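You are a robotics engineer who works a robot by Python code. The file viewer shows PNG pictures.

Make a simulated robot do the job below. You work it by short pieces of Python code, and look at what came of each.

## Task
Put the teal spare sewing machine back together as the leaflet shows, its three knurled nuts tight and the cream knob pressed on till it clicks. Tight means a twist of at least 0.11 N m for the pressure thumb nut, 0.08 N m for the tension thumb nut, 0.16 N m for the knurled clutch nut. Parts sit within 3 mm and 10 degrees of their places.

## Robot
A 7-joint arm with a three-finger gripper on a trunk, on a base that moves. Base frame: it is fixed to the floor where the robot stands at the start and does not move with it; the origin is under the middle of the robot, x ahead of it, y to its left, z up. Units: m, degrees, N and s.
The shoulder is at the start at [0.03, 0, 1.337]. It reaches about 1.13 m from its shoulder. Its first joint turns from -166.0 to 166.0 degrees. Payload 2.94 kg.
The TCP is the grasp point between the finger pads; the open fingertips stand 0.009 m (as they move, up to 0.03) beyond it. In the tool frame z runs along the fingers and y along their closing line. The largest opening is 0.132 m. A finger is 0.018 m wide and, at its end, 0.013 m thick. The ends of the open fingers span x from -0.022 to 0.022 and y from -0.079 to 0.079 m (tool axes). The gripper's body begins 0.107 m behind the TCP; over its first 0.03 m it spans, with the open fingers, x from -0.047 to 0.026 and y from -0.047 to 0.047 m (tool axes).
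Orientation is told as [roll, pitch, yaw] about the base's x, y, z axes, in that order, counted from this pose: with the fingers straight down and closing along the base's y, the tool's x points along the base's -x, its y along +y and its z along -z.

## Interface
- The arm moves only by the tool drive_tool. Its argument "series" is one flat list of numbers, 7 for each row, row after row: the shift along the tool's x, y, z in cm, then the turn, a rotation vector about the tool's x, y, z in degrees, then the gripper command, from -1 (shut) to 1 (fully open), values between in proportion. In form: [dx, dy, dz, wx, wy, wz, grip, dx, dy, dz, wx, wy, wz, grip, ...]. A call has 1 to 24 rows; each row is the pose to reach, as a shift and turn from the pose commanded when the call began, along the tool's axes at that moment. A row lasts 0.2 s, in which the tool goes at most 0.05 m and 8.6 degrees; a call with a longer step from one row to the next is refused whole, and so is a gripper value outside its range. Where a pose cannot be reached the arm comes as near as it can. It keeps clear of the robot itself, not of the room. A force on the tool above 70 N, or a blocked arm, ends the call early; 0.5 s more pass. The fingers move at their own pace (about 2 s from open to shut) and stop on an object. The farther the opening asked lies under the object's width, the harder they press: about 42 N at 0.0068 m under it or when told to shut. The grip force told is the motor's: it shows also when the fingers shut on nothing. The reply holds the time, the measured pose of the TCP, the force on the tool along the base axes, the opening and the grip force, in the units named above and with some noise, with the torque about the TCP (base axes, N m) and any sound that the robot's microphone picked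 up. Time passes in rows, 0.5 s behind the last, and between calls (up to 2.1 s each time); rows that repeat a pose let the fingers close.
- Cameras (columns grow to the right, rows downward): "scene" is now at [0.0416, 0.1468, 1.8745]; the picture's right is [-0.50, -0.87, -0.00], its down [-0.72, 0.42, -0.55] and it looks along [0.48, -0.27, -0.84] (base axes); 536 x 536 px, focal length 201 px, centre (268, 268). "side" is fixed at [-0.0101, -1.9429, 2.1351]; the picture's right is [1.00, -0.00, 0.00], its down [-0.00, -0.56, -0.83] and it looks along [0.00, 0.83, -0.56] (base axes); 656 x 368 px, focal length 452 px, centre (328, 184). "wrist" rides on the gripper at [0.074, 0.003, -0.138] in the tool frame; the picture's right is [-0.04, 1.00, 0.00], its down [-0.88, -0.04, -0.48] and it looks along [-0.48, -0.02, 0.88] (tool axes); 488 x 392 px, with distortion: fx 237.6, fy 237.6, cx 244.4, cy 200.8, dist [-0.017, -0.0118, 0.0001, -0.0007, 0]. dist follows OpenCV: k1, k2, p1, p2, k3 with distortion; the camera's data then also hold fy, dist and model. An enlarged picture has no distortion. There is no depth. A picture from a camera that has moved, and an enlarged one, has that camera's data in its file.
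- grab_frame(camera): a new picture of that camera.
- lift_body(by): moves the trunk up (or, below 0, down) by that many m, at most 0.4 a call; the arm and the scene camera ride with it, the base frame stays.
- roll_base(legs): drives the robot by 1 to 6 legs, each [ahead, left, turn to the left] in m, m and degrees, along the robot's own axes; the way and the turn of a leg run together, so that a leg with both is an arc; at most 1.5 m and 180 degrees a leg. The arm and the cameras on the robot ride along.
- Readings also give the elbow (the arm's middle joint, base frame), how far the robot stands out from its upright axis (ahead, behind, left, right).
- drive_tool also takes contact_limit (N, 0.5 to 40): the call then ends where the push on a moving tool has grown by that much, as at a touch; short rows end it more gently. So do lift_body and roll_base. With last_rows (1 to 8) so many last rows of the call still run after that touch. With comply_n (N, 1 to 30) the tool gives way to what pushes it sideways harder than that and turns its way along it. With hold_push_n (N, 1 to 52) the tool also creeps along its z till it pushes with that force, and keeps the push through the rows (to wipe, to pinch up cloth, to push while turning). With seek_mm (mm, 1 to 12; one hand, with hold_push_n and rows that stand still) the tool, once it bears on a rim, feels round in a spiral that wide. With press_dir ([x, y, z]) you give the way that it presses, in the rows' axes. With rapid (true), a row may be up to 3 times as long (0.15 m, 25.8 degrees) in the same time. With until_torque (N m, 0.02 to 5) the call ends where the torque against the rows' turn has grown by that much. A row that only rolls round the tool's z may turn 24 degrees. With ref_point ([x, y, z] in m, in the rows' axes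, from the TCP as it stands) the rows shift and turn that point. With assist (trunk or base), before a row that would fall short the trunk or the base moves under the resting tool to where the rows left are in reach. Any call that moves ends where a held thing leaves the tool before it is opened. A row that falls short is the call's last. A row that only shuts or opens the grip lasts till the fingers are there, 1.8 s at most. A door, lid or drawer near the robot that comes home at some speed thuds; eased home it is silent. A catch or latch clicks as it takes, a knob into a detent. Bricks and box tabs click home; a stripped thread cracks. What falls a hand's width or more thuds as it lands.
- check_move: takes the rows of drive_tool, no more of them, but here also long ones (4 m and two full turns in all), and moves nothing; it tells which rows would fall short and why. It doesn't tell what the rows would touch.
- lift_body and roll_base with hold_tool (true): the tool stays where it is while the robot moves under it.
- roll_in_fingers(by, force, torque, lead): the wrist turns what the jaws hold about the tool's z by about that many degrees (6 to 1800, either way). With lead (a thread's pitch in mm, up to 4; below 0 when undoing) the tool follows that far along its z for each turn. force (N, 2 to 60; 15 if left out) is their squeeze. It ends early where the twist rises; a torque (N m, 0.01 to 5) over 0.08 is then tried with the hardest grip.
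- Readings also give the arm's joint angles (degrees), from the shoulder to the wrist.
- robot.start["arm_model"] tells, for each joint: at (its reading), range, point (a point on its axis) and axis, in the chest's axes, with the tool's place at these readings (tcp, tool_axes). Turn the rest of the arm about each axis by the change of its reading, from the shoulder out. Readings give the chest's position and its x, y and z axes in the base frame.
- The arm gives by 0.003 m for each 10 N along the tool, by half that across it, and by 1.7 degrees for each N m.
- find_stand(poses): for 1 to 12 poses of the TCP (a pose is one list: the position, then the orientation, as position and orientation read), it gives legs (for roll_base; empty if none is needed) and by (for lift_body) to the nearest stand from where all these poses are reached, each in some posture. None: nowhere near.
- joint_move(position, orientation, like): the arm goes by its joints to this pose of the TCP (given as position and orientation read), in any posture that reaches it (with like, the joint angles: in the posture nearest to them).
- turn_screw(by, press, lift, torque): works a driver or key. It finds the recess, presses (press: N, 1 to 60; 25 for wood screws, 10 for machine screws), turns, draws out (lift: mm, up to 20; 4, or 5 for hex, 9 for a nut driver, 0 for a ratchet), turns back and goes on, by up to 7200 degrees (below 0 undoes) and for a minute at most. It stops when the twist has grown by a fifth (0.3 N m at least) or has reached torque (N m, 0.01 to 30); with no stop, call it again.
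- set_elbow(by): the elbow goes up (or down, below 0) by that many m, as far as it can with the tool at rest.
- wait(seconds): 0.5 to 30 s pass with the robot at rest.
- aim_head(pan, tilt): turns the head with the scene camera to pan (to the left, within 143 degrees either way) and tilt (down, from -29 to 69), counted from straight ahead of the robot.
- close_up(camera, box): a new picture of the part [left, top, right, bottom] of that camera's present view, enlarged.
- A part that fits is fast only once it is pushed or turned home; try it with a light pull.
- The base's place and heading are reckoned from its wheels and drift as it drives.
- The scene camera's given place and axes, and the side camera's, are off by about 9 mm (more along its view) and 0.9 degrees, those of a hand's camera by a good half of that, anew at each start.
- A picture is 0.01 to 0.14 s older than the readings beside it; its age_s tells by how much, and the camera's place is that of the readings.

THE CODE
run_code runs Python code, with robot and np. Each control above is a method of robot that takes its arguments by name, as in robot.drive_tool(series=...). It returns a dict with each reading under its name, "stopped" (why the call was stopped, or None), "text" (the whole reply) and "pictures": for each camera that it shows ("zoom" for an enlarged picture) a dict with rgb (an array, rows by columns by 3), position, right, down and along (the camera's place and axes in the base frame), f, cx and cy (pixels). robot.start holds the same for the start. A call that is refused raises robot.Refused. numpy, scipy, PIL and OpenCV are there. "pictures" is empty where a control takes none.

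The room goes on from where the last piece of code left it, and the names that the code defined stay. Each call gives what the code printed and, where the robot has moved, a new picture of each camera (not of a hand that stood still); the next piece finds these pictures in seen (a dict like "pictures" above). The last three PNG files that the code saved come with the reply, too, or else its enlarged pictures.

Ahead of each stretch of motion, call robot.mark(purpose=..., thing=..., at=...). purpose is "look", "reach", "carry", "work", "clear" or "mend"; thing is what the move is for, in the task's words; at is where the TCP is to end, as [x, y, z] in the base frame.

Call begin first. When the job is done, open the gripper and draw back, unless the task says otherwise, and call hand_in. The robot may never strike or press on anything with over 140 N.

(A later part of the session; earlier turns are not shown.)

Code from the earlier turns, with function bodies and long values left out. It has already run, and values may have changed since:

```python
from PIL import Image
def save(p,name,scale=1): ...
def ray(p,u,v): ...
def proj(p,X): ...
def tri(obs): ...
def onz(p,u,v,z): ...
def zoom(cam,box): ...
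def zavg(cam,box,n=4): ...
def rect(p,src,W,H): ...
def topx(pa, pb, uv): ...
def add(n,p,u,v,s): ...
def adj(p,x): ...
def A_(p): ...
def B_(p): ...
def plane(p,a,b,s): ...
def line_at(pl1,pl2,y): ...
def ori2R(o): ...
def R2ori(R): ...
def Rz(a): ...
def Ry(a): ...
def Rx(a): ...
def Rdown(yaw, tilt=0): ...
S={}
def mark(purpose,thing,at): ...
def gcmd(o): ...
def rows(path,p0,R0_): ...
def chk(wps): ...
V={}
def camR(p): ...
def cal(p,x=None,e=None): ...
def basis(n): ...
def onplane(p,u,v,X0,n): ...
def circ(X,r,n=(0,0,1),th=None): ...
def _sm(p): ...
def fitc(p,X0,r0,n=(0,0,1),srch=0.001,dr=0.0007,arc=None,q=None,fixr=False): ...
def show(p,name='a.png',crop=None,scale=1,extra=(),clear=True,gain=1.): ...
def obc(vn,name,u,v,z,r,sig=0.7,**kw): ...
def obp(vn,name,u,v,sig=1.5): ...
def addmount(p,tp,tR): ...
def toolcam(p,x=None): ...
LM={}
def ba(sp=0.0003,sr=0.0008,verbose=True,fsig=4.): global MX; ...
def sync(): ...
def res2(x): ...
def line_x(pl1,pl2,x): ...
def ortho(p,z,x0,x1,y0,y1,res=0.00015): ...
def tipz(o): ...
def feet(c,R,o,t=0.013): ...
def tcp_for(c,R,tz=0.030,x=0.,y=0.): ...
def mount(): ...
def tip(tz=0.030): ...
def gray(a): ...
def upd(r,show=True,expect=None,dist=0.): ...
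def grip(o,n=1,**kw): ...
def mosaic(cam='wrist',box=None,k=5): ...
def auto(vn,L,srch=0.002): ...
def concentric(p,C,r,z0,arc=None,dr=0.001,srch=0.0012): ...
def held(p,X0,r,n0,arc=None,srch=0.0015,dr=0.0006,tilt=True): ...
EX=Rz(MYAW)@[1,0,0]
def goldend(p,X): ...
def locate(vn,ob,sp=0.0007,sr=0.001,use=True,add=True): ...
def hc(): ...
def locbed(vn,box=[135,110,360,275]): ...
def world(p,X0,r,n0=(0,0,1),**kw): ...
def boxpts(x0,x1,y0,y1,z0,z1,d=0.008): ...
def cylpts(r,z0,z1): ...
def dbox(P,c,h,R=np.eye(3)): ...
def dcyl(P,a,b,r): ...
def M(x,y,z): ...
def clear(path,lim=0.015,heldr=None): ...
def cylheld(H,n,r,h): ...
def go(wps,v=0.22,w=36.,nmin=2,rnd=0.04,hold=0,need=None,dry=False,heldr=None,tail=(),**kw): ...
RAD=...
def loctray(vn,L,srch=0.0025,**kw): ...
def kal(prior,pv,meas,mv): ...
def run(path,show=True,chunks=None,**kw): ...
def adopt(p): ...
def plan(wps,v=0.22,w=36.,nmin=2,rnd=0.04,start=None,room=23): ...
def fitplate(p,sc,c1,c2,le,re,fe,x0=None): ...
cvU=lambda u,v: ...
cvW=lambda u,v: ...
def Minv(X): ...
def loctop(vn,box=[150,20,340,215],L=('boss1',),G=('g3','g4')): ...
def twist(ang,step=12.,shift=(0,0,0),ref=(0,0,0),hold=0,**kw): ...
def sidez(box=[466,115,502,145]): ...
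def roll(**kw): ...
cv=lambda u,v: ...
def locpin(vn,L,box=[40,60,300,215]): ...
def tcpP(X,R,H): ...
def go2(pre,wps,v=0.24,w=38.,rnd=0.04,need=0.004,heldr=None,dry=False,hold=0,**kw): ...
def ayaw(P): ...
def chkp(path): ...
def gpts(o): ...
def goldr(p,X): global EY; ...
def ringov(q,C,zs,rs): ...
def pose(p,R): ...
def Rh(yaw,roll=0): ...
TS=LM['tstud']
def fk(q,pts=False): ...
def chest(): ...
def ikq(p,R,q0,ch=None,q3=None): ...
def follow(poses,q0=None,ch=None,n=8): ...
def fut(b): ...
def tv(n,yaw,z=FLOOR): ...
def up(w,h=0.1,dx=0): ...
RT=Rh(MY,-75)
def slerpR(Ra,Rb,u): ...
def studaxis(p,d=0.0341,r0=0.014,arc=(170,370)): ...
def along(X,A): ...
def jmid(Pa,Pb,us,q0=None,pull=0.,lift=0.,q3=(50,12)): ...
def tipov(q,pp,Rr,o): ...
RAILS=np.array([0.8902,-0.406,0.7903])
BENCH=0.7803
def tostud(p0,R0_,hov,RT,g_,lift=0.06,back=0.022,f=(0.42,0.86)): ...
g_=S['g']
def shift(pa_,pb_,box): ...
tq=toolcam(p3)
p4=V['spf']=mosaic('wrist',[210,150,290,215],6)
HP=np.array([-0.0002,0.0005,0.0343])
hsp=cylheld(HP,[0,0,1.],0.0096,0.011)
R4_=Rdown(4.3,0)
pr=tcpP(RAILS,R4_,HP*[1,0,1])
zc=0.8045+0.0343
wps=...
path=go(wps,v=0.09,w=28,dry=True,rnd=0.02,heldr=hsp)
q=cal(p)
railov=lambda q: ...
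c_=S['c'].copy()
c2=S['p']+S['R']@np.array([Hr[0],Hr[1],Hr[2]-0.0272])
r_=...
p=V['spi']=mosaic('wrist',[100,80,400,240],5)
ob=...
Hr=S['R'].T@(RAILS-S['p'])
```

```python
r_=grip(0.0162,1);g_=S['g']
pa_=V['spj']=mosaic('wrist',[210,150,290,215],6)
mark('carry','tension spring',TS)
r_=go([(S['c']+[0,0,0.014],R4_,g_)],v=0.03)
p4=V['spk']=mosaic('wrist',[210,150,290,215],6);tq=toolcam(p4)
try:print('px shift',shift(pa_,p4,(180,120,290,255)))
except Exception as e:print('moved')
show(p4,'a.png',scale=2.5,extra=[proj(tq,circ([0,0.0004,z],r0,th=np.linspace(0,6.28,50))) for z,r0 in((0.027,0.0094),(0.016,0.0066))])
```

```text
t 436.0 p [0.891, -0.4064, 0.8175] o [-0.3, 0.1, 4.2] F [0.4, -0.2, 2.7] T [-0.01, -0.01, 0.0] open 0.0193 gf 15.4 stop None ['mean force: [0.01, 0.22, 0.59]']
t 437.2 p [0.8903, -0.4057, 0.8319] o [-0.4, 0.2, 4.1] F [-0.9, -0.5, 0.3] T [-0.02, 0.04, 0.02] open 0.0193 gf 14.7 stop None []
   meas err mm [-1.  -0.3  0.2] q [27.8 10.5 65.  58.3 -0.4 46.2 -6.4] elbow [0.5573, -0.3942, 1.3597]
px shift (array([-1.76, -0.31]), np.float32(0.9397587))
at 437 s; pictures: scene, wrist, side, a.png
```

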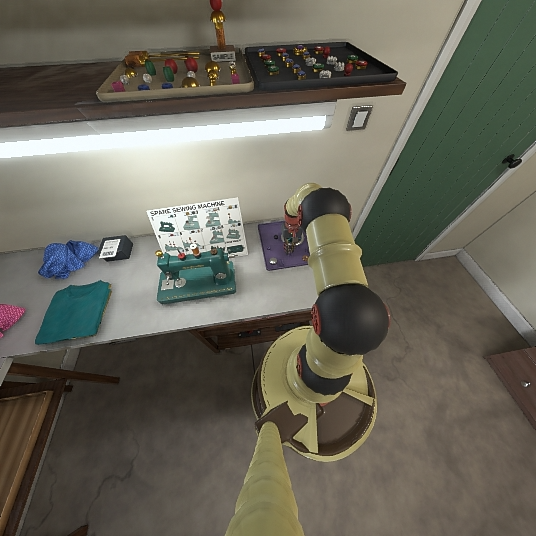

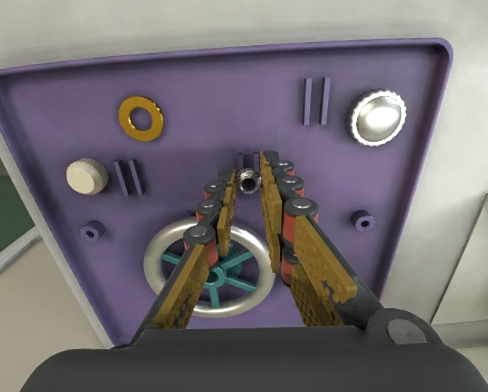

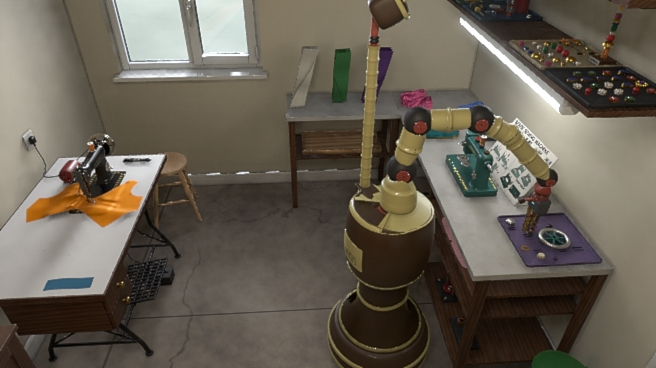

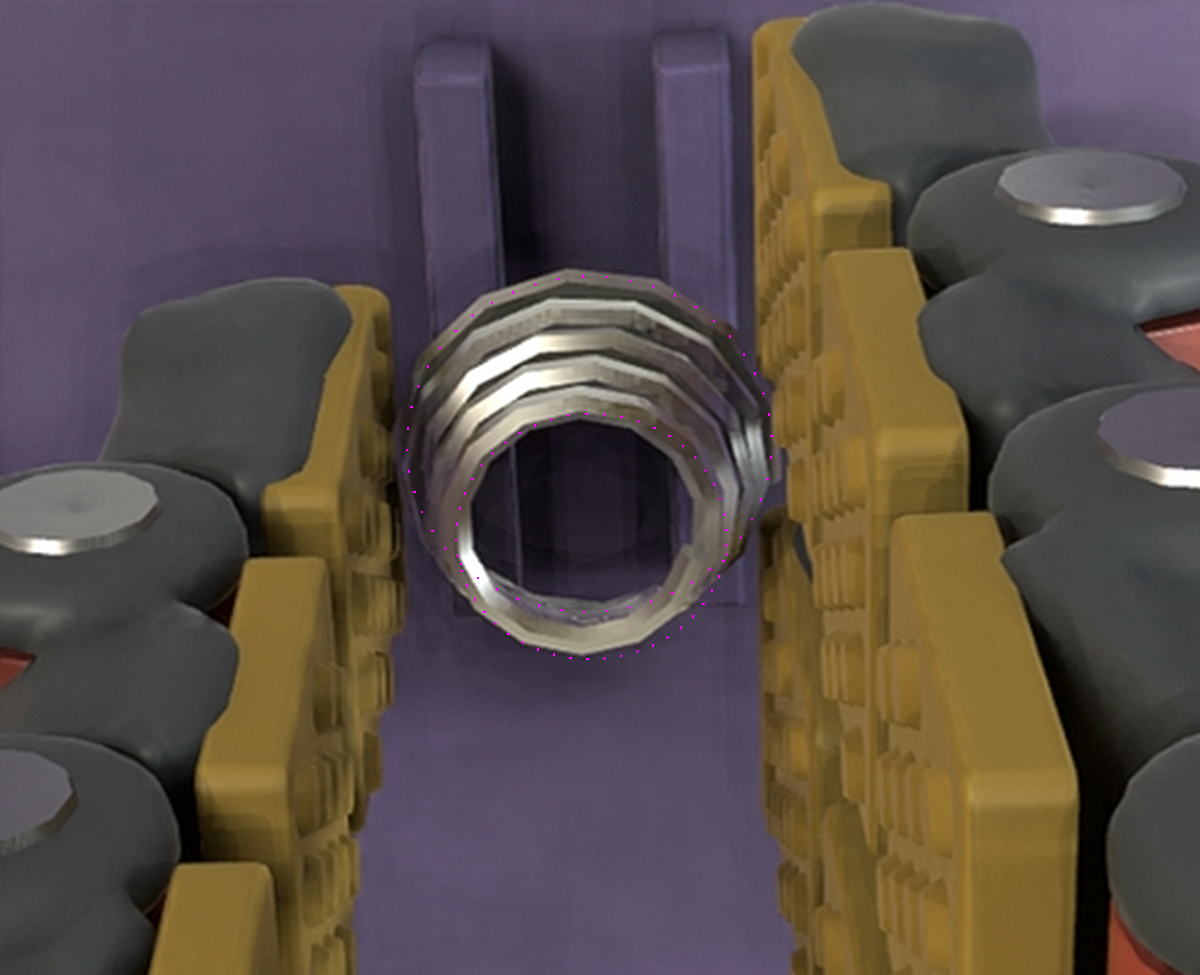

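```python
HP=np.array([0.0002,0.0003,0.027]);hsp=cylheld(HP,[0,0,1.],0.0101,0.011);p0=S['c'].copy()
hov=tcpP(TS-EX*0.018,RT,HP)
wps=tostud(p0,R4_,hov,RT,g_,lift=0.045)
path=go(wps,v=0.2,w=36,dry=True,heldr=hsp,rnd=0.035);assert chkp(path);assert clear(path,lim=0.04,heldr=hsp)>0.005;print(plan.ns)
r_=go(wps,v=0.2,w=36,rnd=0.035)
p=V['t6']=mosaic('wrist',[200,115,300,215],6);q=cal(p);tq=toolcam(p)
A=studaxis(p);print('spring',along(S['p']+S['R']@HP,A))
show(p,'a.png',scale=2,extra=[proj(tq,circ([0,0.0004,z],r0,th=np.linspace(0,6.28,50))) for z,r0 in((0.027,0.0094),(0.016,0.0066))])
```

```text
clearance {} rows 30
every row is in reach
clearance {'tstud': (0.0188, 29), 'bench': (0.0254, 0), 'wheel': (0.0293, 0), 'tray': (0.0201, 0)} rows 30
[14, 16]
t 440.2 p [0.6738, -0.1841, 0.939] o [-31.5, -23.8, 35.9] F [-0.3, -0.9, -0.3] T [0.03, -0.03, 0.03] open 0.0148 gf 0.0 stop stopped in row 13: the held thing left the tool; the commanded pose is now the measured one ['heard: thud', 'stopped in row 13: the held thing left the tool; the commanded pose is now the measured one']
   meas err mm [  42.7 -319.   -12.5] q [-23.3 -47.3  89.1  93.5 -56.3  44.7  61. ] elbow [0.302, -0.3668, 1.4148]
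base off [ 0.12 -1.8  -0.82] 28.49
spring [  -9.13 -326.17  -32.63]
at 440 s; pictures: scene, wrist, side, a.png
```

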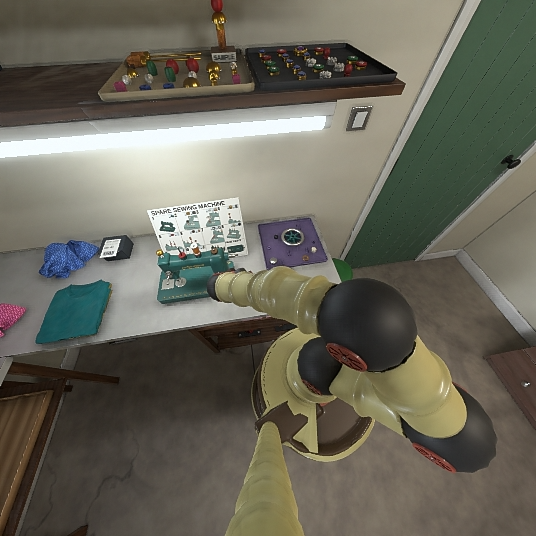

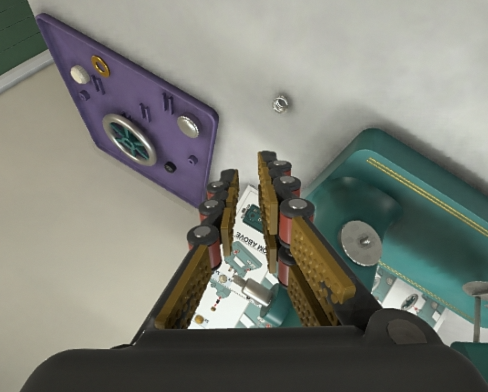

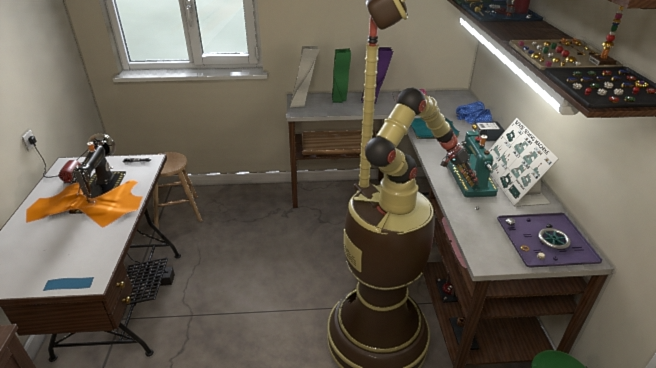

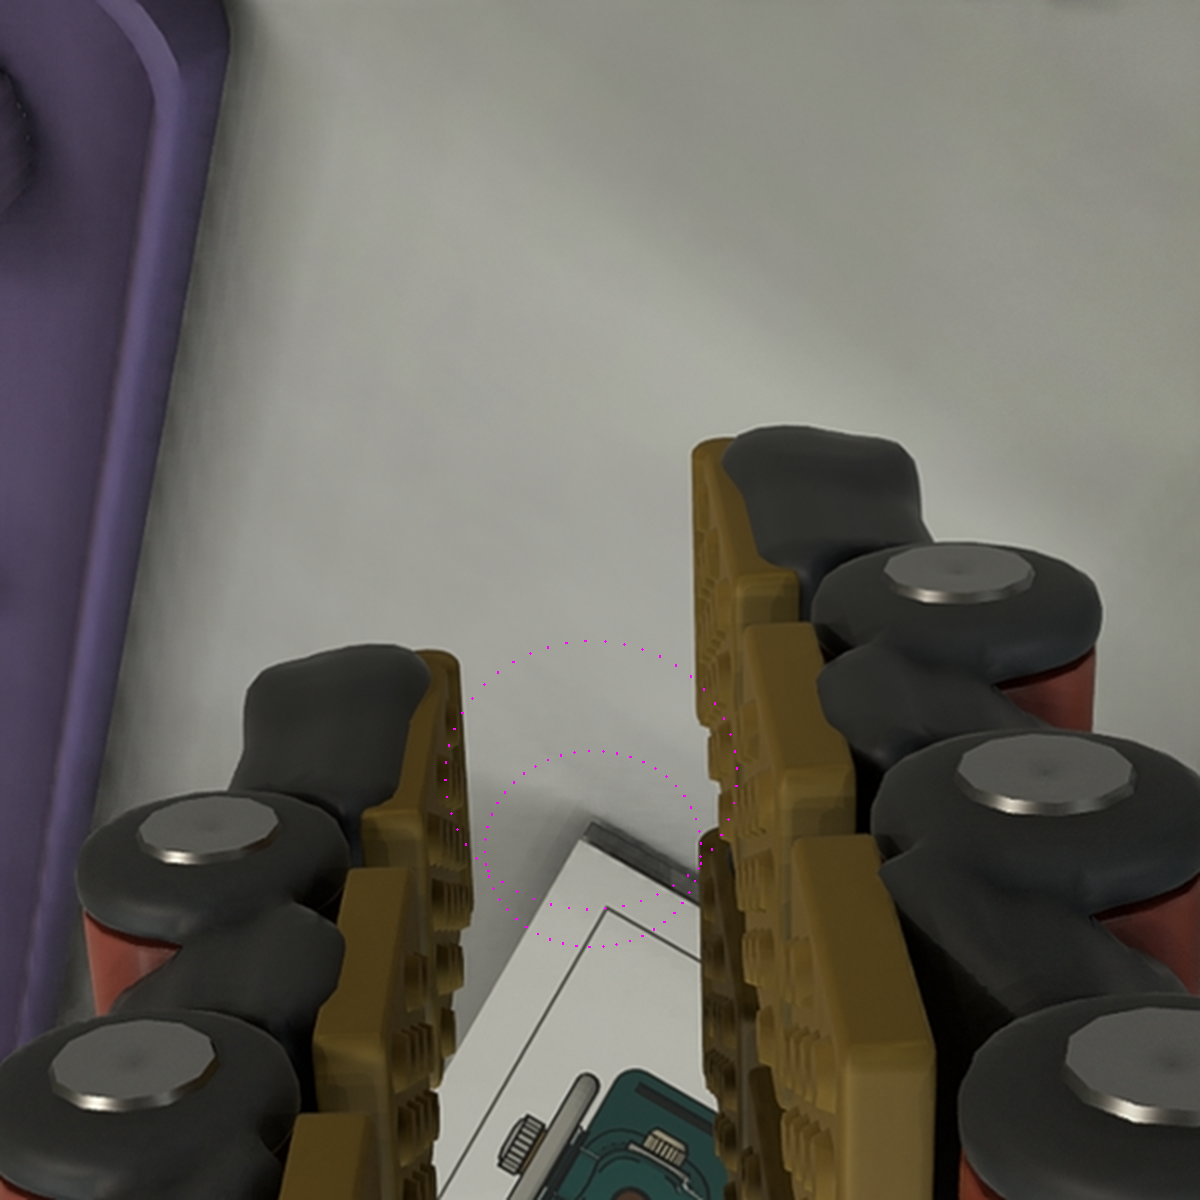

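```python
p=V['X2']=mosaic('wrist',[150,60,400,270],6);q=cal(p)
ob=[('hold1',fitc(p,LM['hold1'],0.0088,srch=0.003,dr=0.0002)[2]),('cnut',fitc(p,LM['cnut'],RAD['cnut'],srch=0.003,dr=0.0002)[2])]+[(n,goldr(p,LM[n])) for n in('g1r','g2r')]
locate('X2',ob,sp=0.001,add=False);q=cal(p)
u,v=(281-150)*6,(103-60)*6;print(onz(q,u,v,0.786))
show(p,'b.png',scale=0.8);
show(p,'a.png',crop=[u-90,v-90,u+90,v+90],scale=6)
z_=zavg('side',[466,199,490,217],4);Image.fromarray(z_['rgb']).resize((1200,int(1200*z_['rgb'].shape[0]/z_['rgb'].shape[1])),Image.LANCZOS).save('c.png')
```

```text
loc X2 [-0.27  0.66  1.33] [ 0.08  0.21 -0.18] {'hold1': 1.5, 'cnut': 1.3, 'g1r': 0.3, 'g2r': 0.2}
[ 0.7189 -0.2071  0.786 ]
at 440 s; pictures: b.png, a.png, c.png
```

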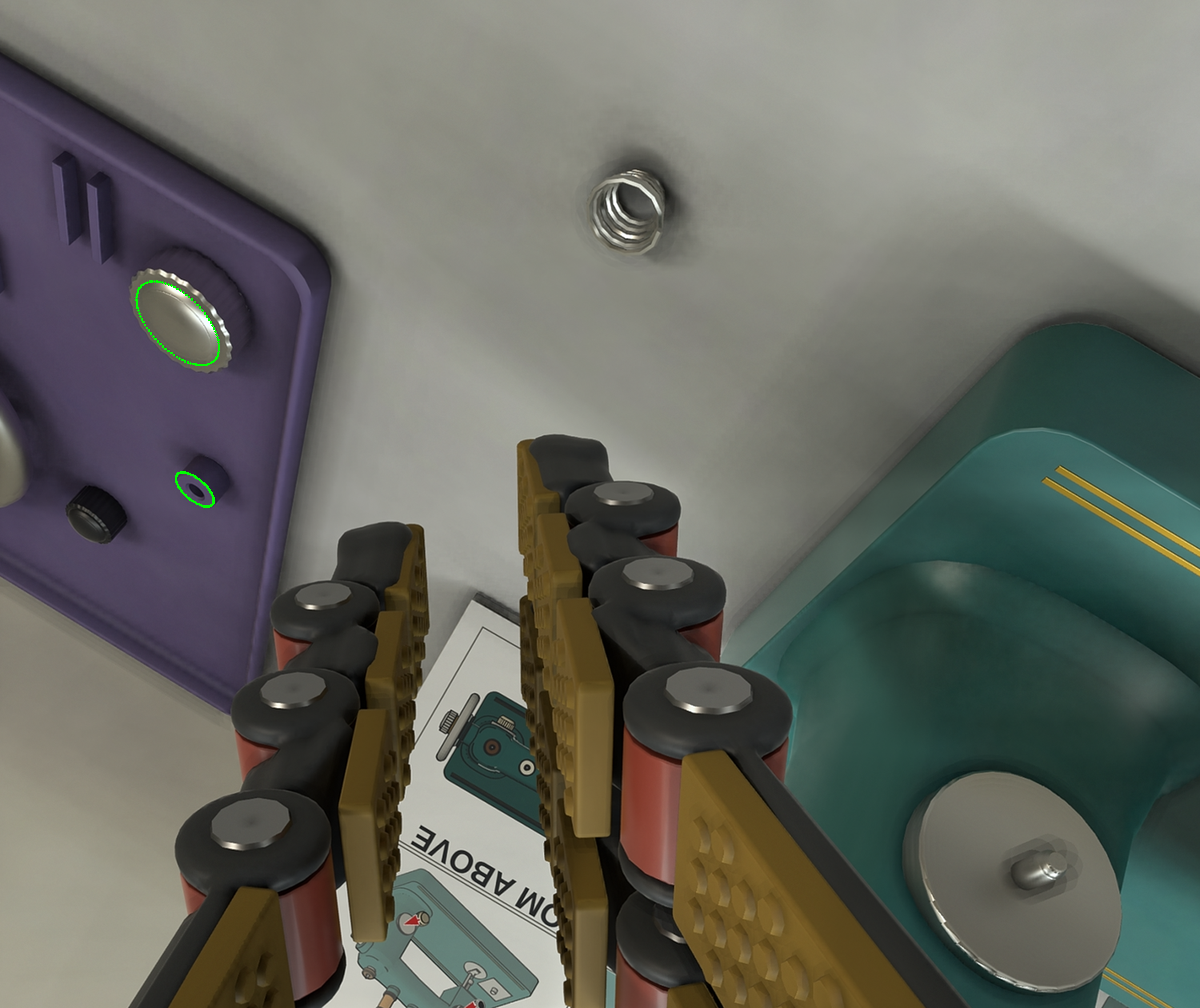

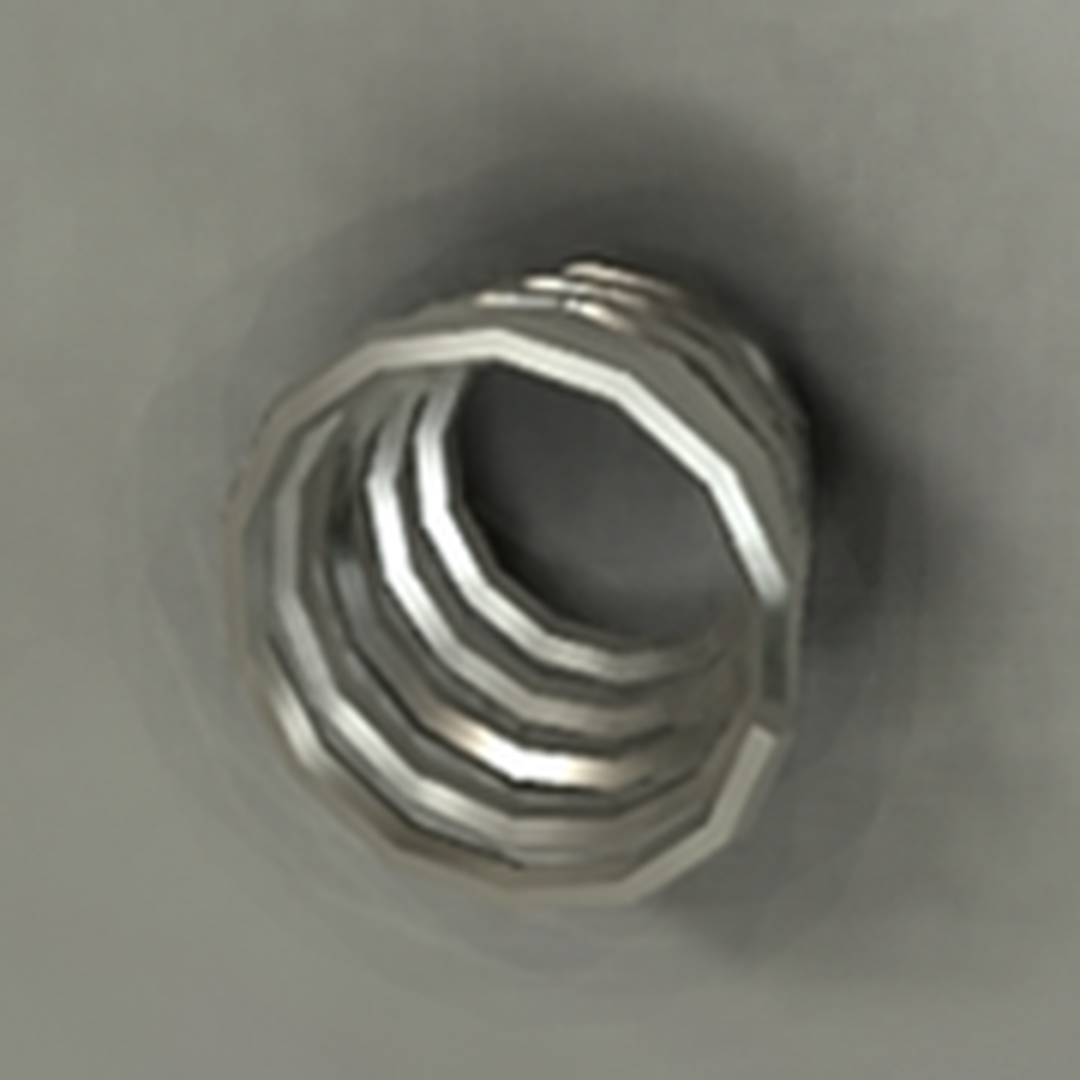

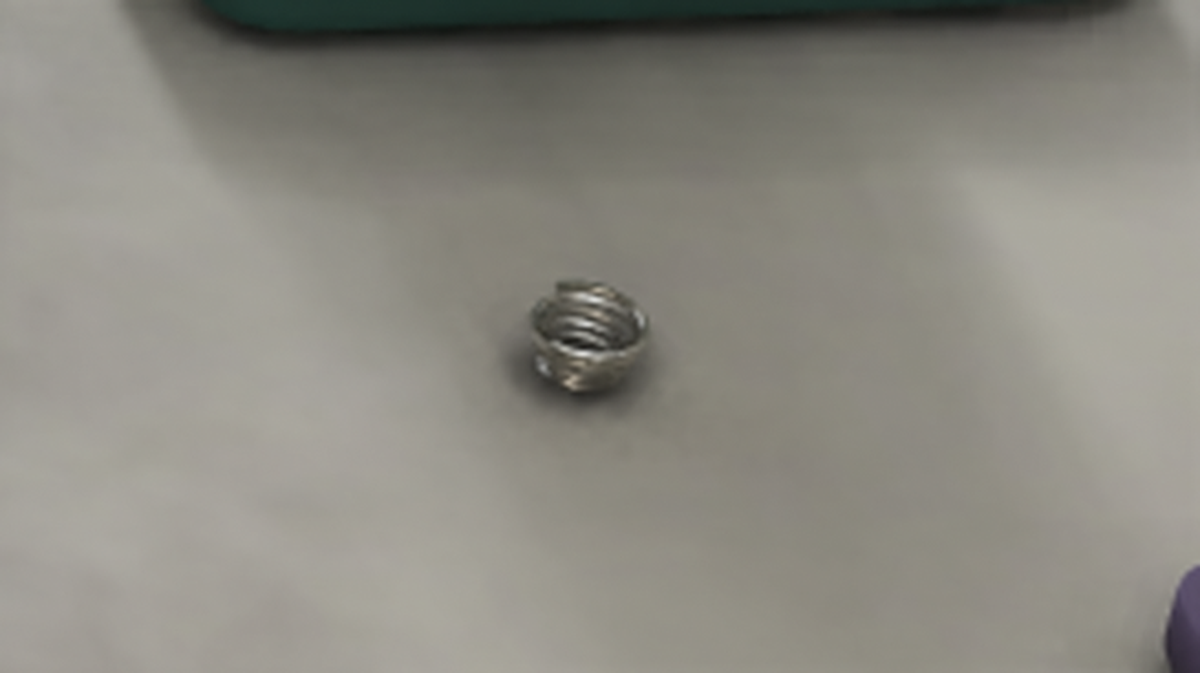

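```python
p=V['X2'];q=cal(p)
Xs=onz(q,u-90+520/6,v-90+600/6,BENCH+0.0105);print(Xs)
show(p,'a.png',crop=[u-90,v-90,u+90,v+90],scale=5,extra=ringov(q,Xs,[BENCH+0.0105,BENCH+0.0007],[0.0092,0.0063]))
LM['ispring']=Xs.copy()
Rg=Rdown(-10,0);pg=tcp_for([Xs[0],Xs[1],BENCH+0.0015],Rg,0.030)
RL=Rdown(-86,-75)
print(RL.round(2))
pl=tcp_for([0.70,-0.285,BENCH+0.0025],RL,0.030,x=-0.022)
seq=[(pg+[0,0,0.05],slerpR(S['R'],Rg,0.9),0.028),(pg+[0,0,0.022],Rg,0.028),(pg,Rg,0.028),(pg+[-0.005,-0.02,0.04],Rg,0.018),(pl+[0,0,0.035],RL,0.018),(pl,RL,0.018)]
follow(seq);chk(seq)
path=go(seq,dry=True,v=0.15,w=40,rnd=0.015);clear(path,lim=0.04)
```

```text
[ 0.7174 -0.2064  0.7908]
[[-0.02  1.   -0.07]
 [ 0.26  0.07  0.96]
 [ 0.97  0.   -0.26]]
[ 0.717 -0.206  0.862] [  2. -25.  89.  70.  -5.  44.  33.] 0.0
[ 0.717 -0.206  0.834] [  4. -21.  90.  67.   0.  44.  31.] 0.0
[ 0.717 -0.206  0.812] [  4. -18.  91.  66.   0.  41.  31.] 0.0
[ 0.712 -0.226  0.852] [  6. -25.  90.  70.   0.  45.  29.] 0.0
[ 0.702 -0.308  0.847] [49.  8. 92. 53. 59. 89. 24.] 0.0
[ 0.702 -0.308  0.812] [49. 14. 92. 49. 59. 88. 22.] 0.0
every row is in reach
clearance {'bench': (0.0038, 33)} rows 34
clearance {'shaft': (0.0167, 8), 'bench': (0.0038, 33)} rows 34
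at 440 s; pictures: scene, wrist, side, a.png
```

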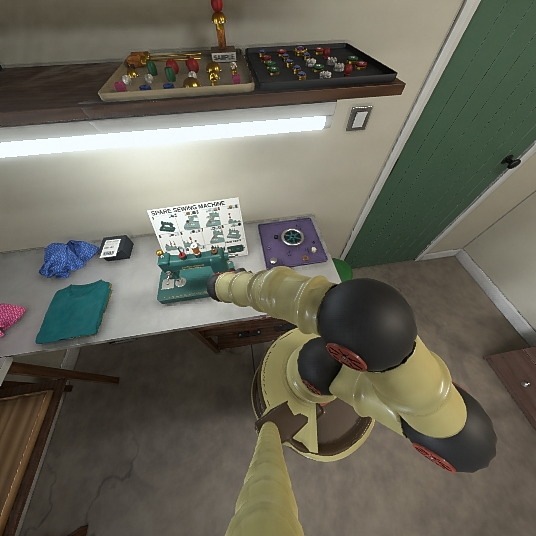

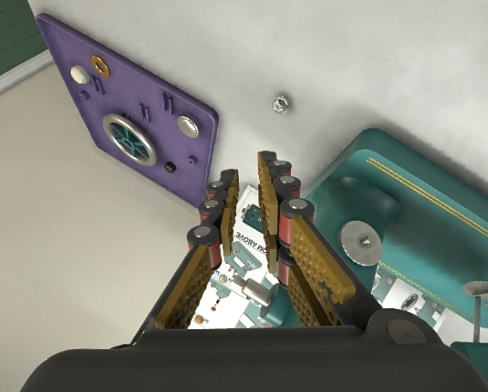

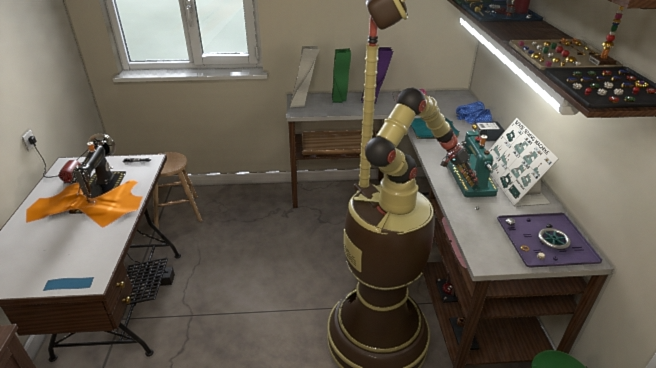

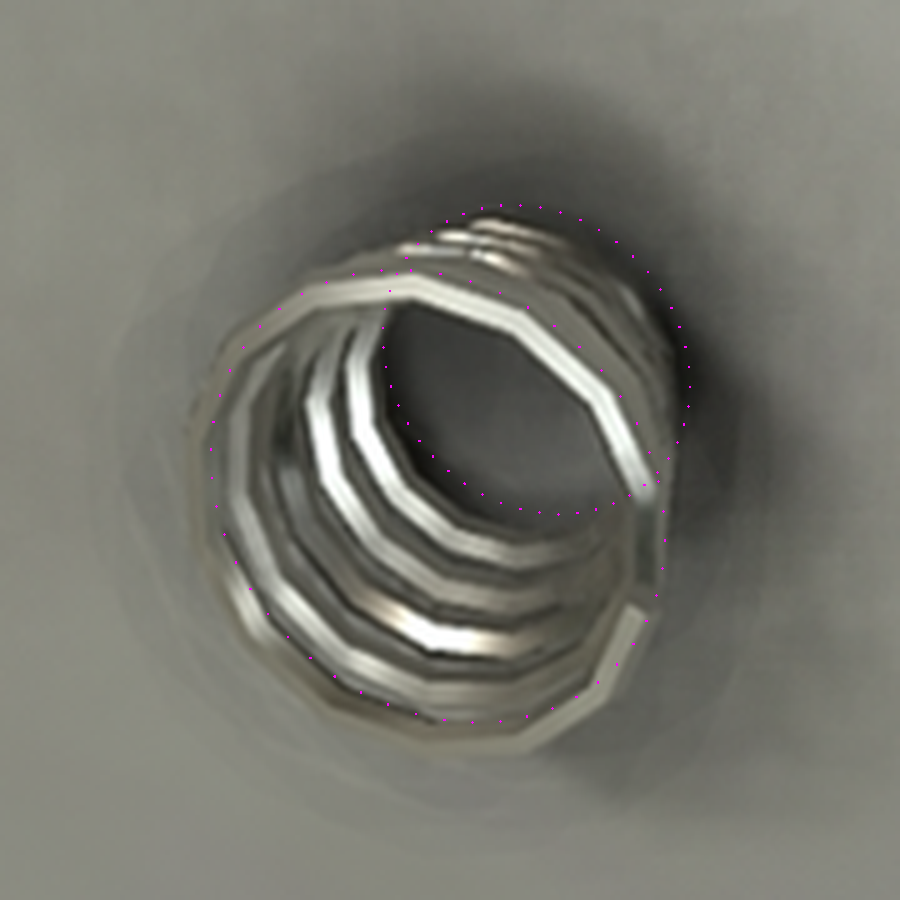

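```python
pw=robot.grab_frame(camera='wrist')['pictures']['wrist']
ps=robot.grab_frame(camera='scene')['pictures']['scene']
from PIL import Image
Image.fromarray(pw['rgb']).resize((976,784),Image.LANCZOS).save('a.png')
Image.fromarray(ps['rgb']).resize((1072,1072),Image.LANCZOS).save('b.png')
Image.fromarray(V['X2']['rgb']).save('c.png')
print(V['X2']['rgb'].shape)
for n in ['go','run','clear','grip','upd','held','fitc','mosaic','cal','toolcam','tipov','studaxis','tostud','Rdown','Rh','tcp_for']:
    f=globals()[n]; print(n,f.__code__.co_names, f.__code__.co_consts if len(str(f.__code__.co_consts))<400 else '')
```

```text
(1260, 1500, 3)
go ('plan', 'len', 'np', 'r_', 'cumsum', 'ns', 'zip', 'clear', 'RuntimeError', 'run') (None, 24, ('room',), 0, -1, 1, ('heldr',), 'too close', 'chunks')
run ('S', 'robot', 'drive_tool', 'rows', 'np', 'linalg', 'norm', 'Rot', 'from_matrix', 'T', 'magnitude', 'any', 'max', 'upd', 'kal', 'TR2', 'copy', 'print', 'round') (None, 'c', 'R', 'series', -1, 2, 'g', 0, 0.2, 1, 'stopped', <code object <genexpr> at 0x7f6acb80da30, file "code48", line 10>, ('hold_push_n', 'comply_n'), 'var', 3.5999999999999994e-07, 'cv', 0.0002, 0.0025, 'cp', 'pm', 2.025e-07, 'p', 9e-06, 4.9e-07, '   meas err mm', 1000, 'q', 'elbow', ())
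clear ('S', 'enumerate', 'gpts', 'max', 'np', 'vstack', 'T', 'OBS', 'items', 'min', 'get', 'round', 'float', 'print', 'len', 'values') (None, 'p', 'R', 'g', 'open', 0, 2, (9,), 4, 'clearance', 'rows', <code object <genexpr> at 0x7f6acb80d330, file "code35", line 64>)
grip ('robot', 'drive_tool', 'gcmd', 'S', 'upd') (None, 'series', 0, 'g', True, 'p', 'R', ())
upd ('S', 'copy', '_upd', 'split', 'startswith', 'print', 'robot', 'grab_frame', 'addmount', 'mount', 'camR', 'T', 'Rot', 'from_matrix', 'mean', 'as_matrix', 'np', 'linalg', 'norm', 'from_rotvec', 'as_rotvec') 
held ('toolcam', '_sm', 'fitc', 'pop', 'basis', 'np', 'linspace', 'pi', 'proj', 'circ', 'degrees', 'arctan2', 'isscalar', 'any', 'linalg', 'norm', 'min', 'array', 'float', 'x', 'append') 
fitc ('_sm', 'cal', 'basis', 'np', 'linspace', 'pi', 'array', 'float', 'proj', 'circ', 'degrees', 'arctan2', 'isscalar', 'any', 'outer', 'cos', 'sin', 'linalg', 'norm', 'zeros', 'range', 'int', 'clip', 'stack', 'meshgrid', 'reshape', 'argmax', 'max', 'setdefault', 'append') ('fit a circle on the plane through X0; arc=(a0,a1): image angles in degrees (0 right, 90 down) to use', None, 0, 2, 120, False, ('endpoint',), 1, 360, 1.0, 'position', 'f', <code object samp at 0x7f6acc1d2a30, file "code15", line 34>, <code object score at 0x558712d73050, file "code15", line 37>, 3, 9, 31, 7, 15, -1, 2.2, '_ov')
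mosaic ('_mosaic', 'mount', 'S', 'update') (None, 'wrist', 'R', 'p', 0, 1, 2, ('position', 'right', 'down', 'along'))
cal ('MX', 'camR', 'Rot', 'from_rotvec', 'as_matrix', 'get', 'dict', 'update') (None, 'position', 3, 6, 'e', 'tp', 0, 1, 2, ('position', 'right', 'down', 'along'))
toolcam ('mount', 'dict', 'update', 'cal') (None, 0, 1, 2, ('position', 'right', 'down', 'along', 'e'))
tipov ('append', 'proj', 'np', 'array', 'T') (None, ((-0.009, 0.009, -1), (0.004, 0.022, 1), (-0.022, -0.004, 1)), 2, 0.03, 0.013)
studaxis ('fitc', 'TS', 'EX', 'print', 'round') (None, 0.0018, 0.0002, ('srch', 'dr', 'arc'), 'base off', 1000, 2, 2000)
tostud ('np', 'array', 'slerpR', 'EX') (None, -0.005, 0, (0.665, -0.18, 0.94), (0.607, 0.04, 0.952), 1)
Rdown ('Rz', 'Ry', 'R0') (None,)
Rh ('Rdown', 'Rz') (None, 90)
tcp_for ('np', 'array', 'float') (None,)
at 440 s; pictures: a.png, b.png, c.png
```

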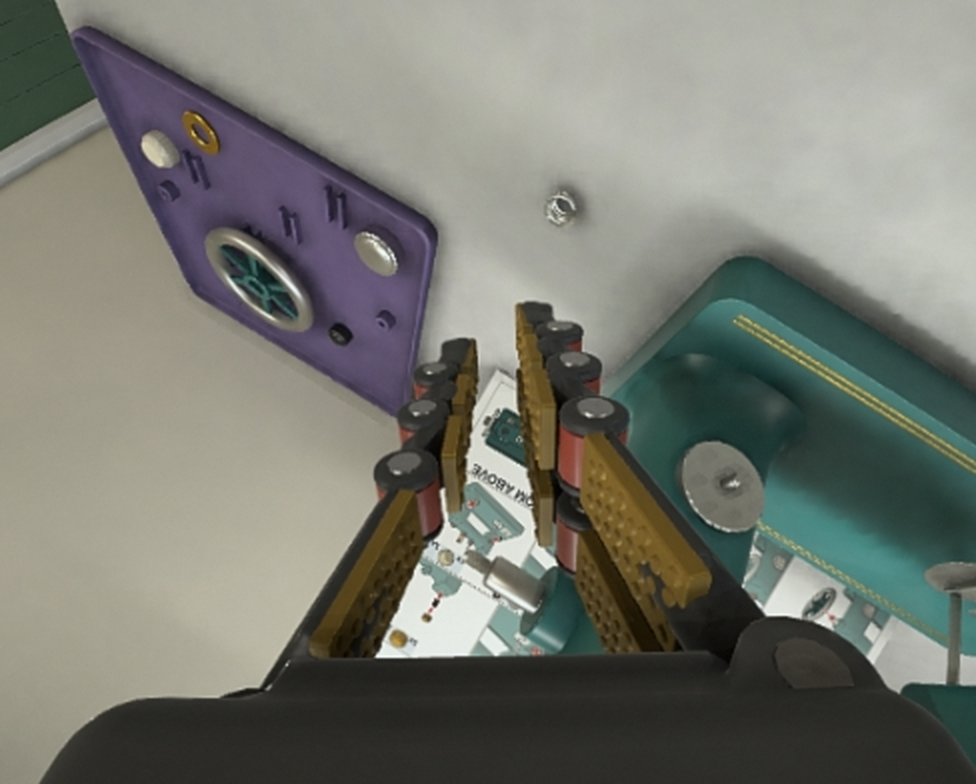

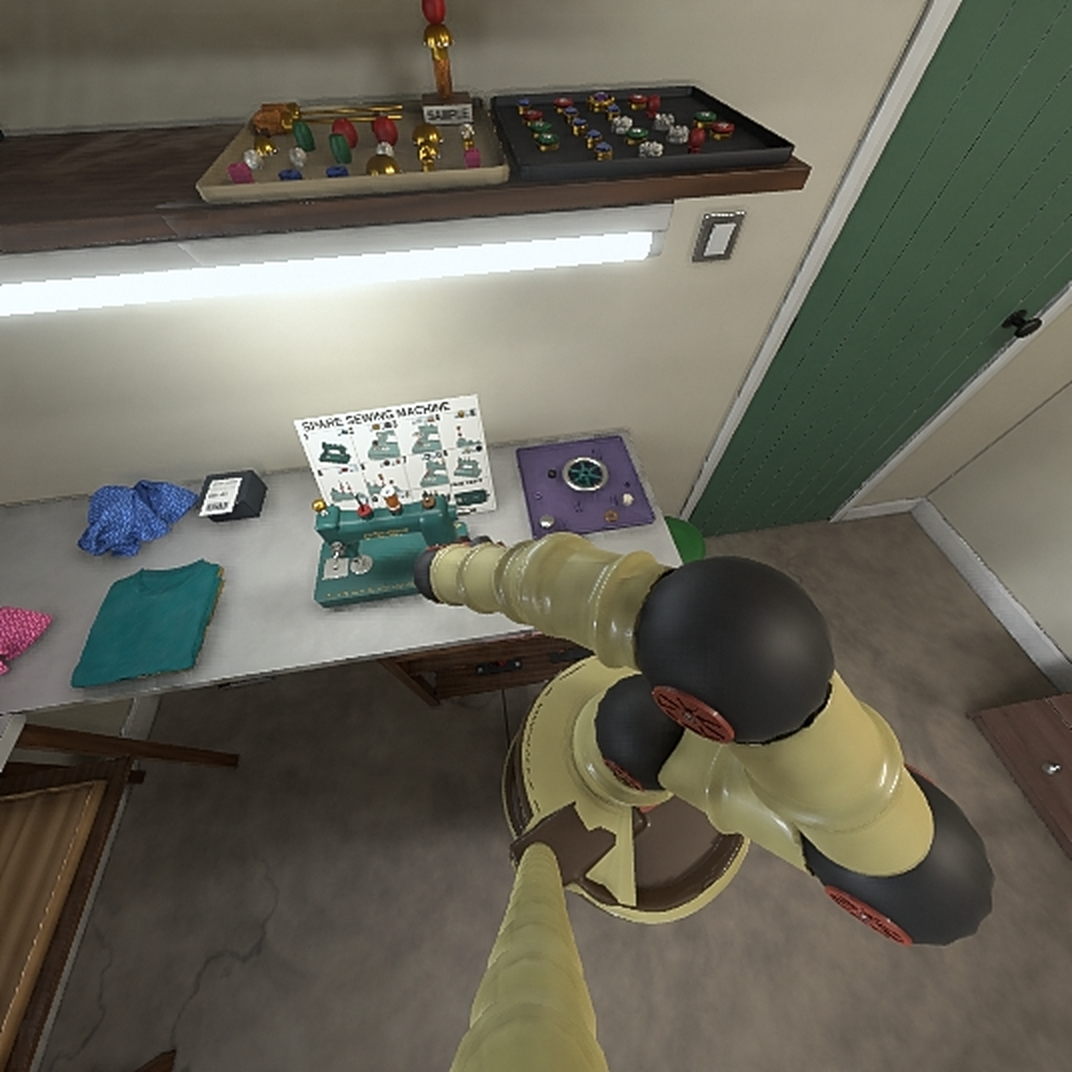

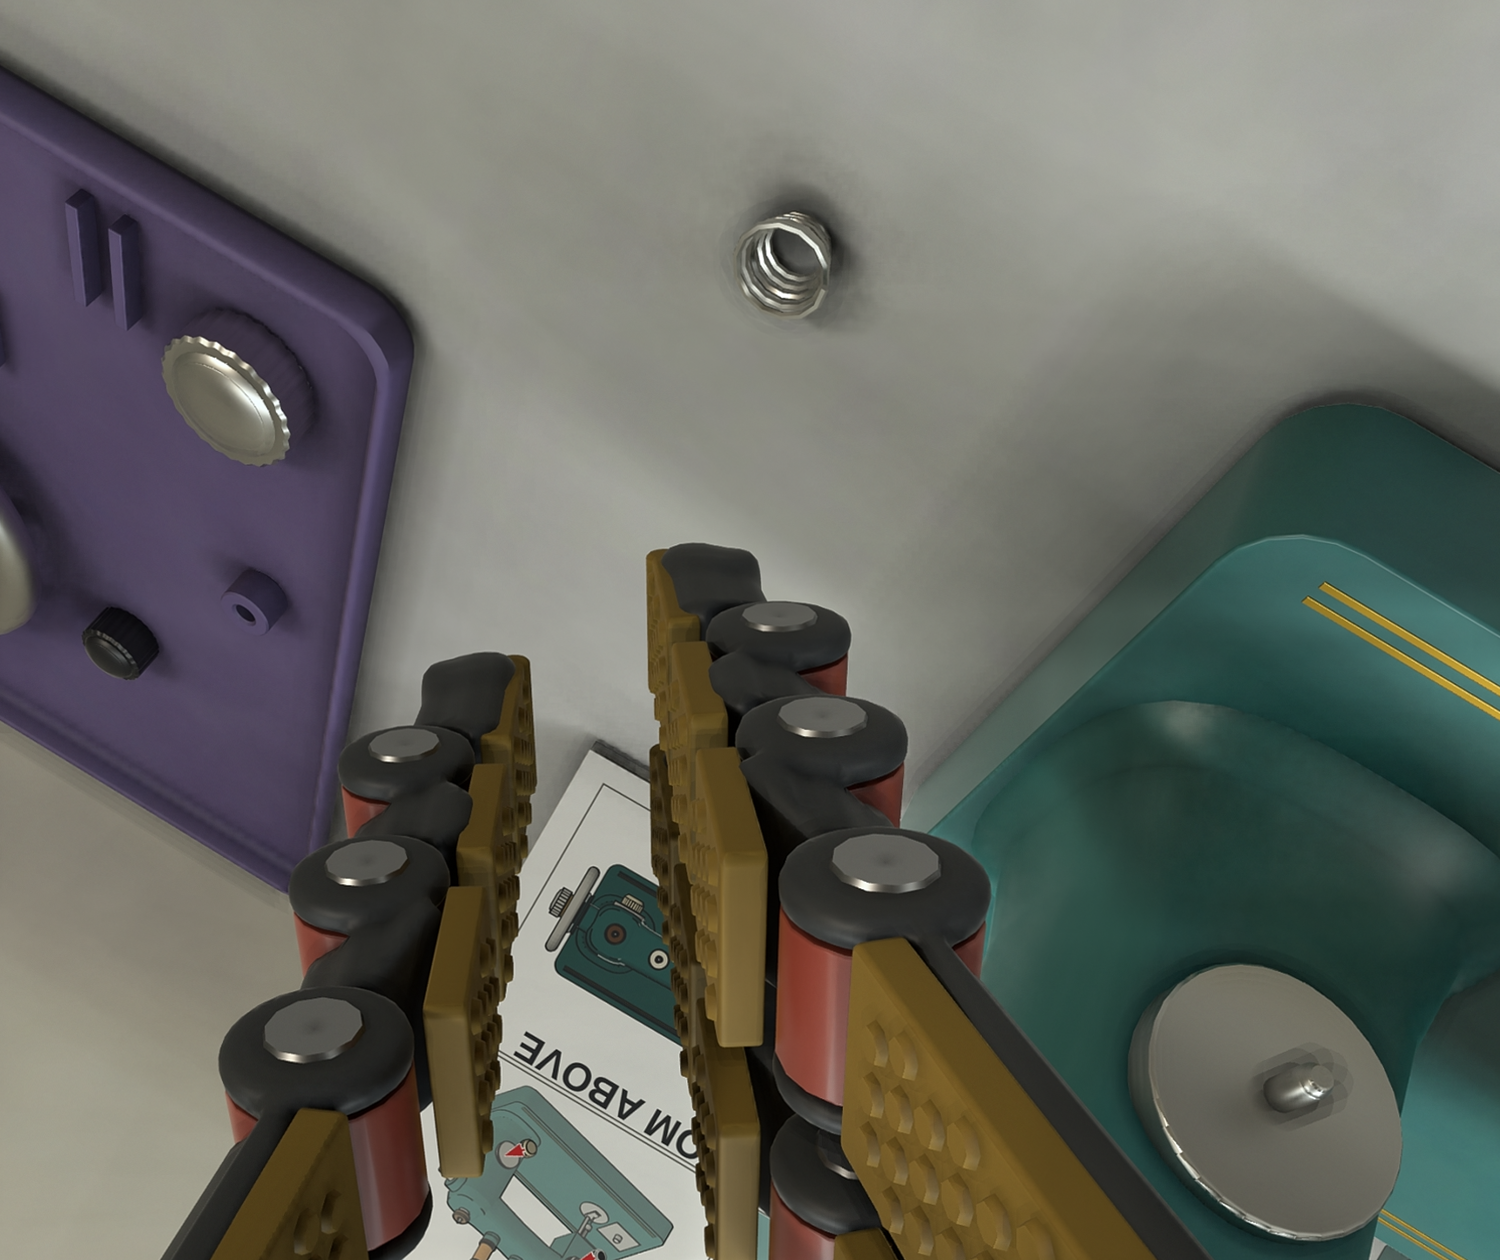

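```python
mark('mend','tension spring',seq[1][0])
r_=go(seq[:2],v=0.16,w=36,need=0.004)
print(r_['stopped'])
V['sq1']=mosaic('wrist',[180,110,320,230],5)
p=V['sq1']
q=cal(p)
C=LM['ispring']
show(p,'a.png',extra=[proj(q,circ(C,0.0101)),proj(q,circ(np.r_[C[:2],BENCH],0.007))]) if False else Image.fromarray(p['rgb']).save('a.png')
print(p['rgb'].shape, proj(q,C), S['p'],S['open'])
```

```text
clearance {} rows 14
t 443.9 p [0.7175, -0.2071, 0.8319] o [0.2, 0.0, -10.0] F [-0.3, -0.5, -0.5] T [-0.01, 0.0, 0.02] open 0.0279 gf 0.0 stop None []
   meas err mm [ 0.2 -1.3 -2.3] q [  3.6 -14.6  79.   76.9   0.2  38.4  31.2] elbow [0.4456, -0.3171, 1.3973]
None
(600, 700, 3) [349.2482 312.5923] [ 0.7176 -0.2077  0.8316] 0.0279
at 444 s; pictures: scene, wrist, side, a.png
```

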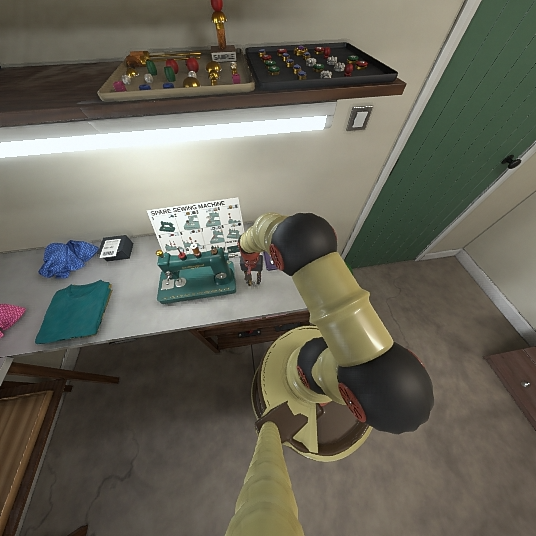

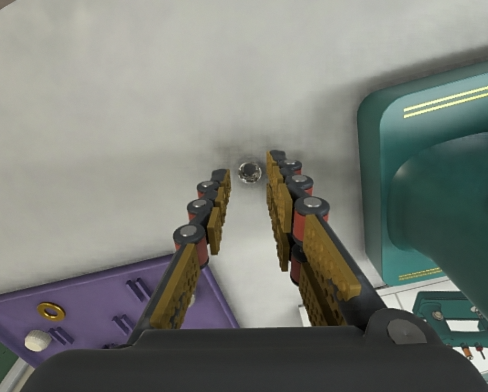

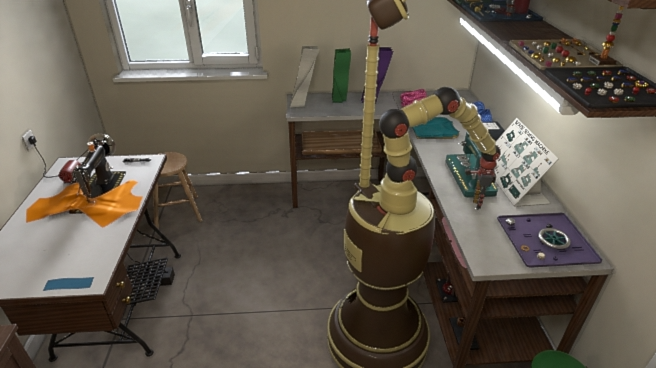

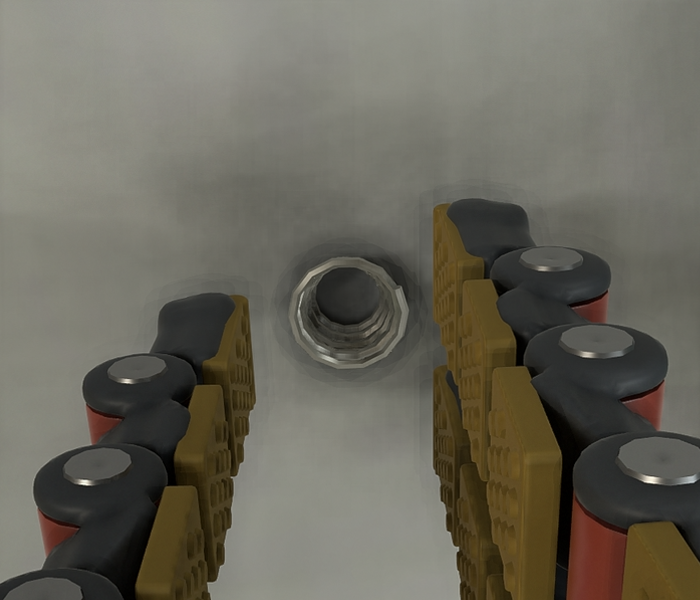

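```python
mark('mend','tension spring',pg)
r_=go([(pg,Rg,0.028)],v=0.04,contact_limit=3,need=0.001)
if not r_['stopped']:
    r_=grip(0.018,2)
V['sq2']=mosaic('wrist',[190,130,310,230],5)
Image.fromarray(V['sq2']['rgb']).save('a.png')
```

```text
clearance {'bench': (0.0028, 5)} rows 6
t 445.6 p [0.7201, -0.2074, 0.8112] o [0.2, 0.0, -9.9] F [0.0, 0.9, 0.6] T [-0.02, 0.03, -0.03] open 0.0279 gf 0.1 stop None []
   meas err mm [ 2.6 -0.9 -0.8] q [  3.5 -12.4  79.9  75.7   0.2  36.3  31.3] elbow [0.456, -0.3147, 1.3872]
t 446.9 p [0.7202, -0.2075, 0.8111] o [-0.2, 0.1, -9.8] F [0.0, 0.6, 0.1] T [0.02, -0.02, 0.02] open 0.0192 gf 27.8 stop None ['mean force: [-0.03, -0.05, -0.17]']
at 447 s; pictures: scene, wrist, side, a.png
```

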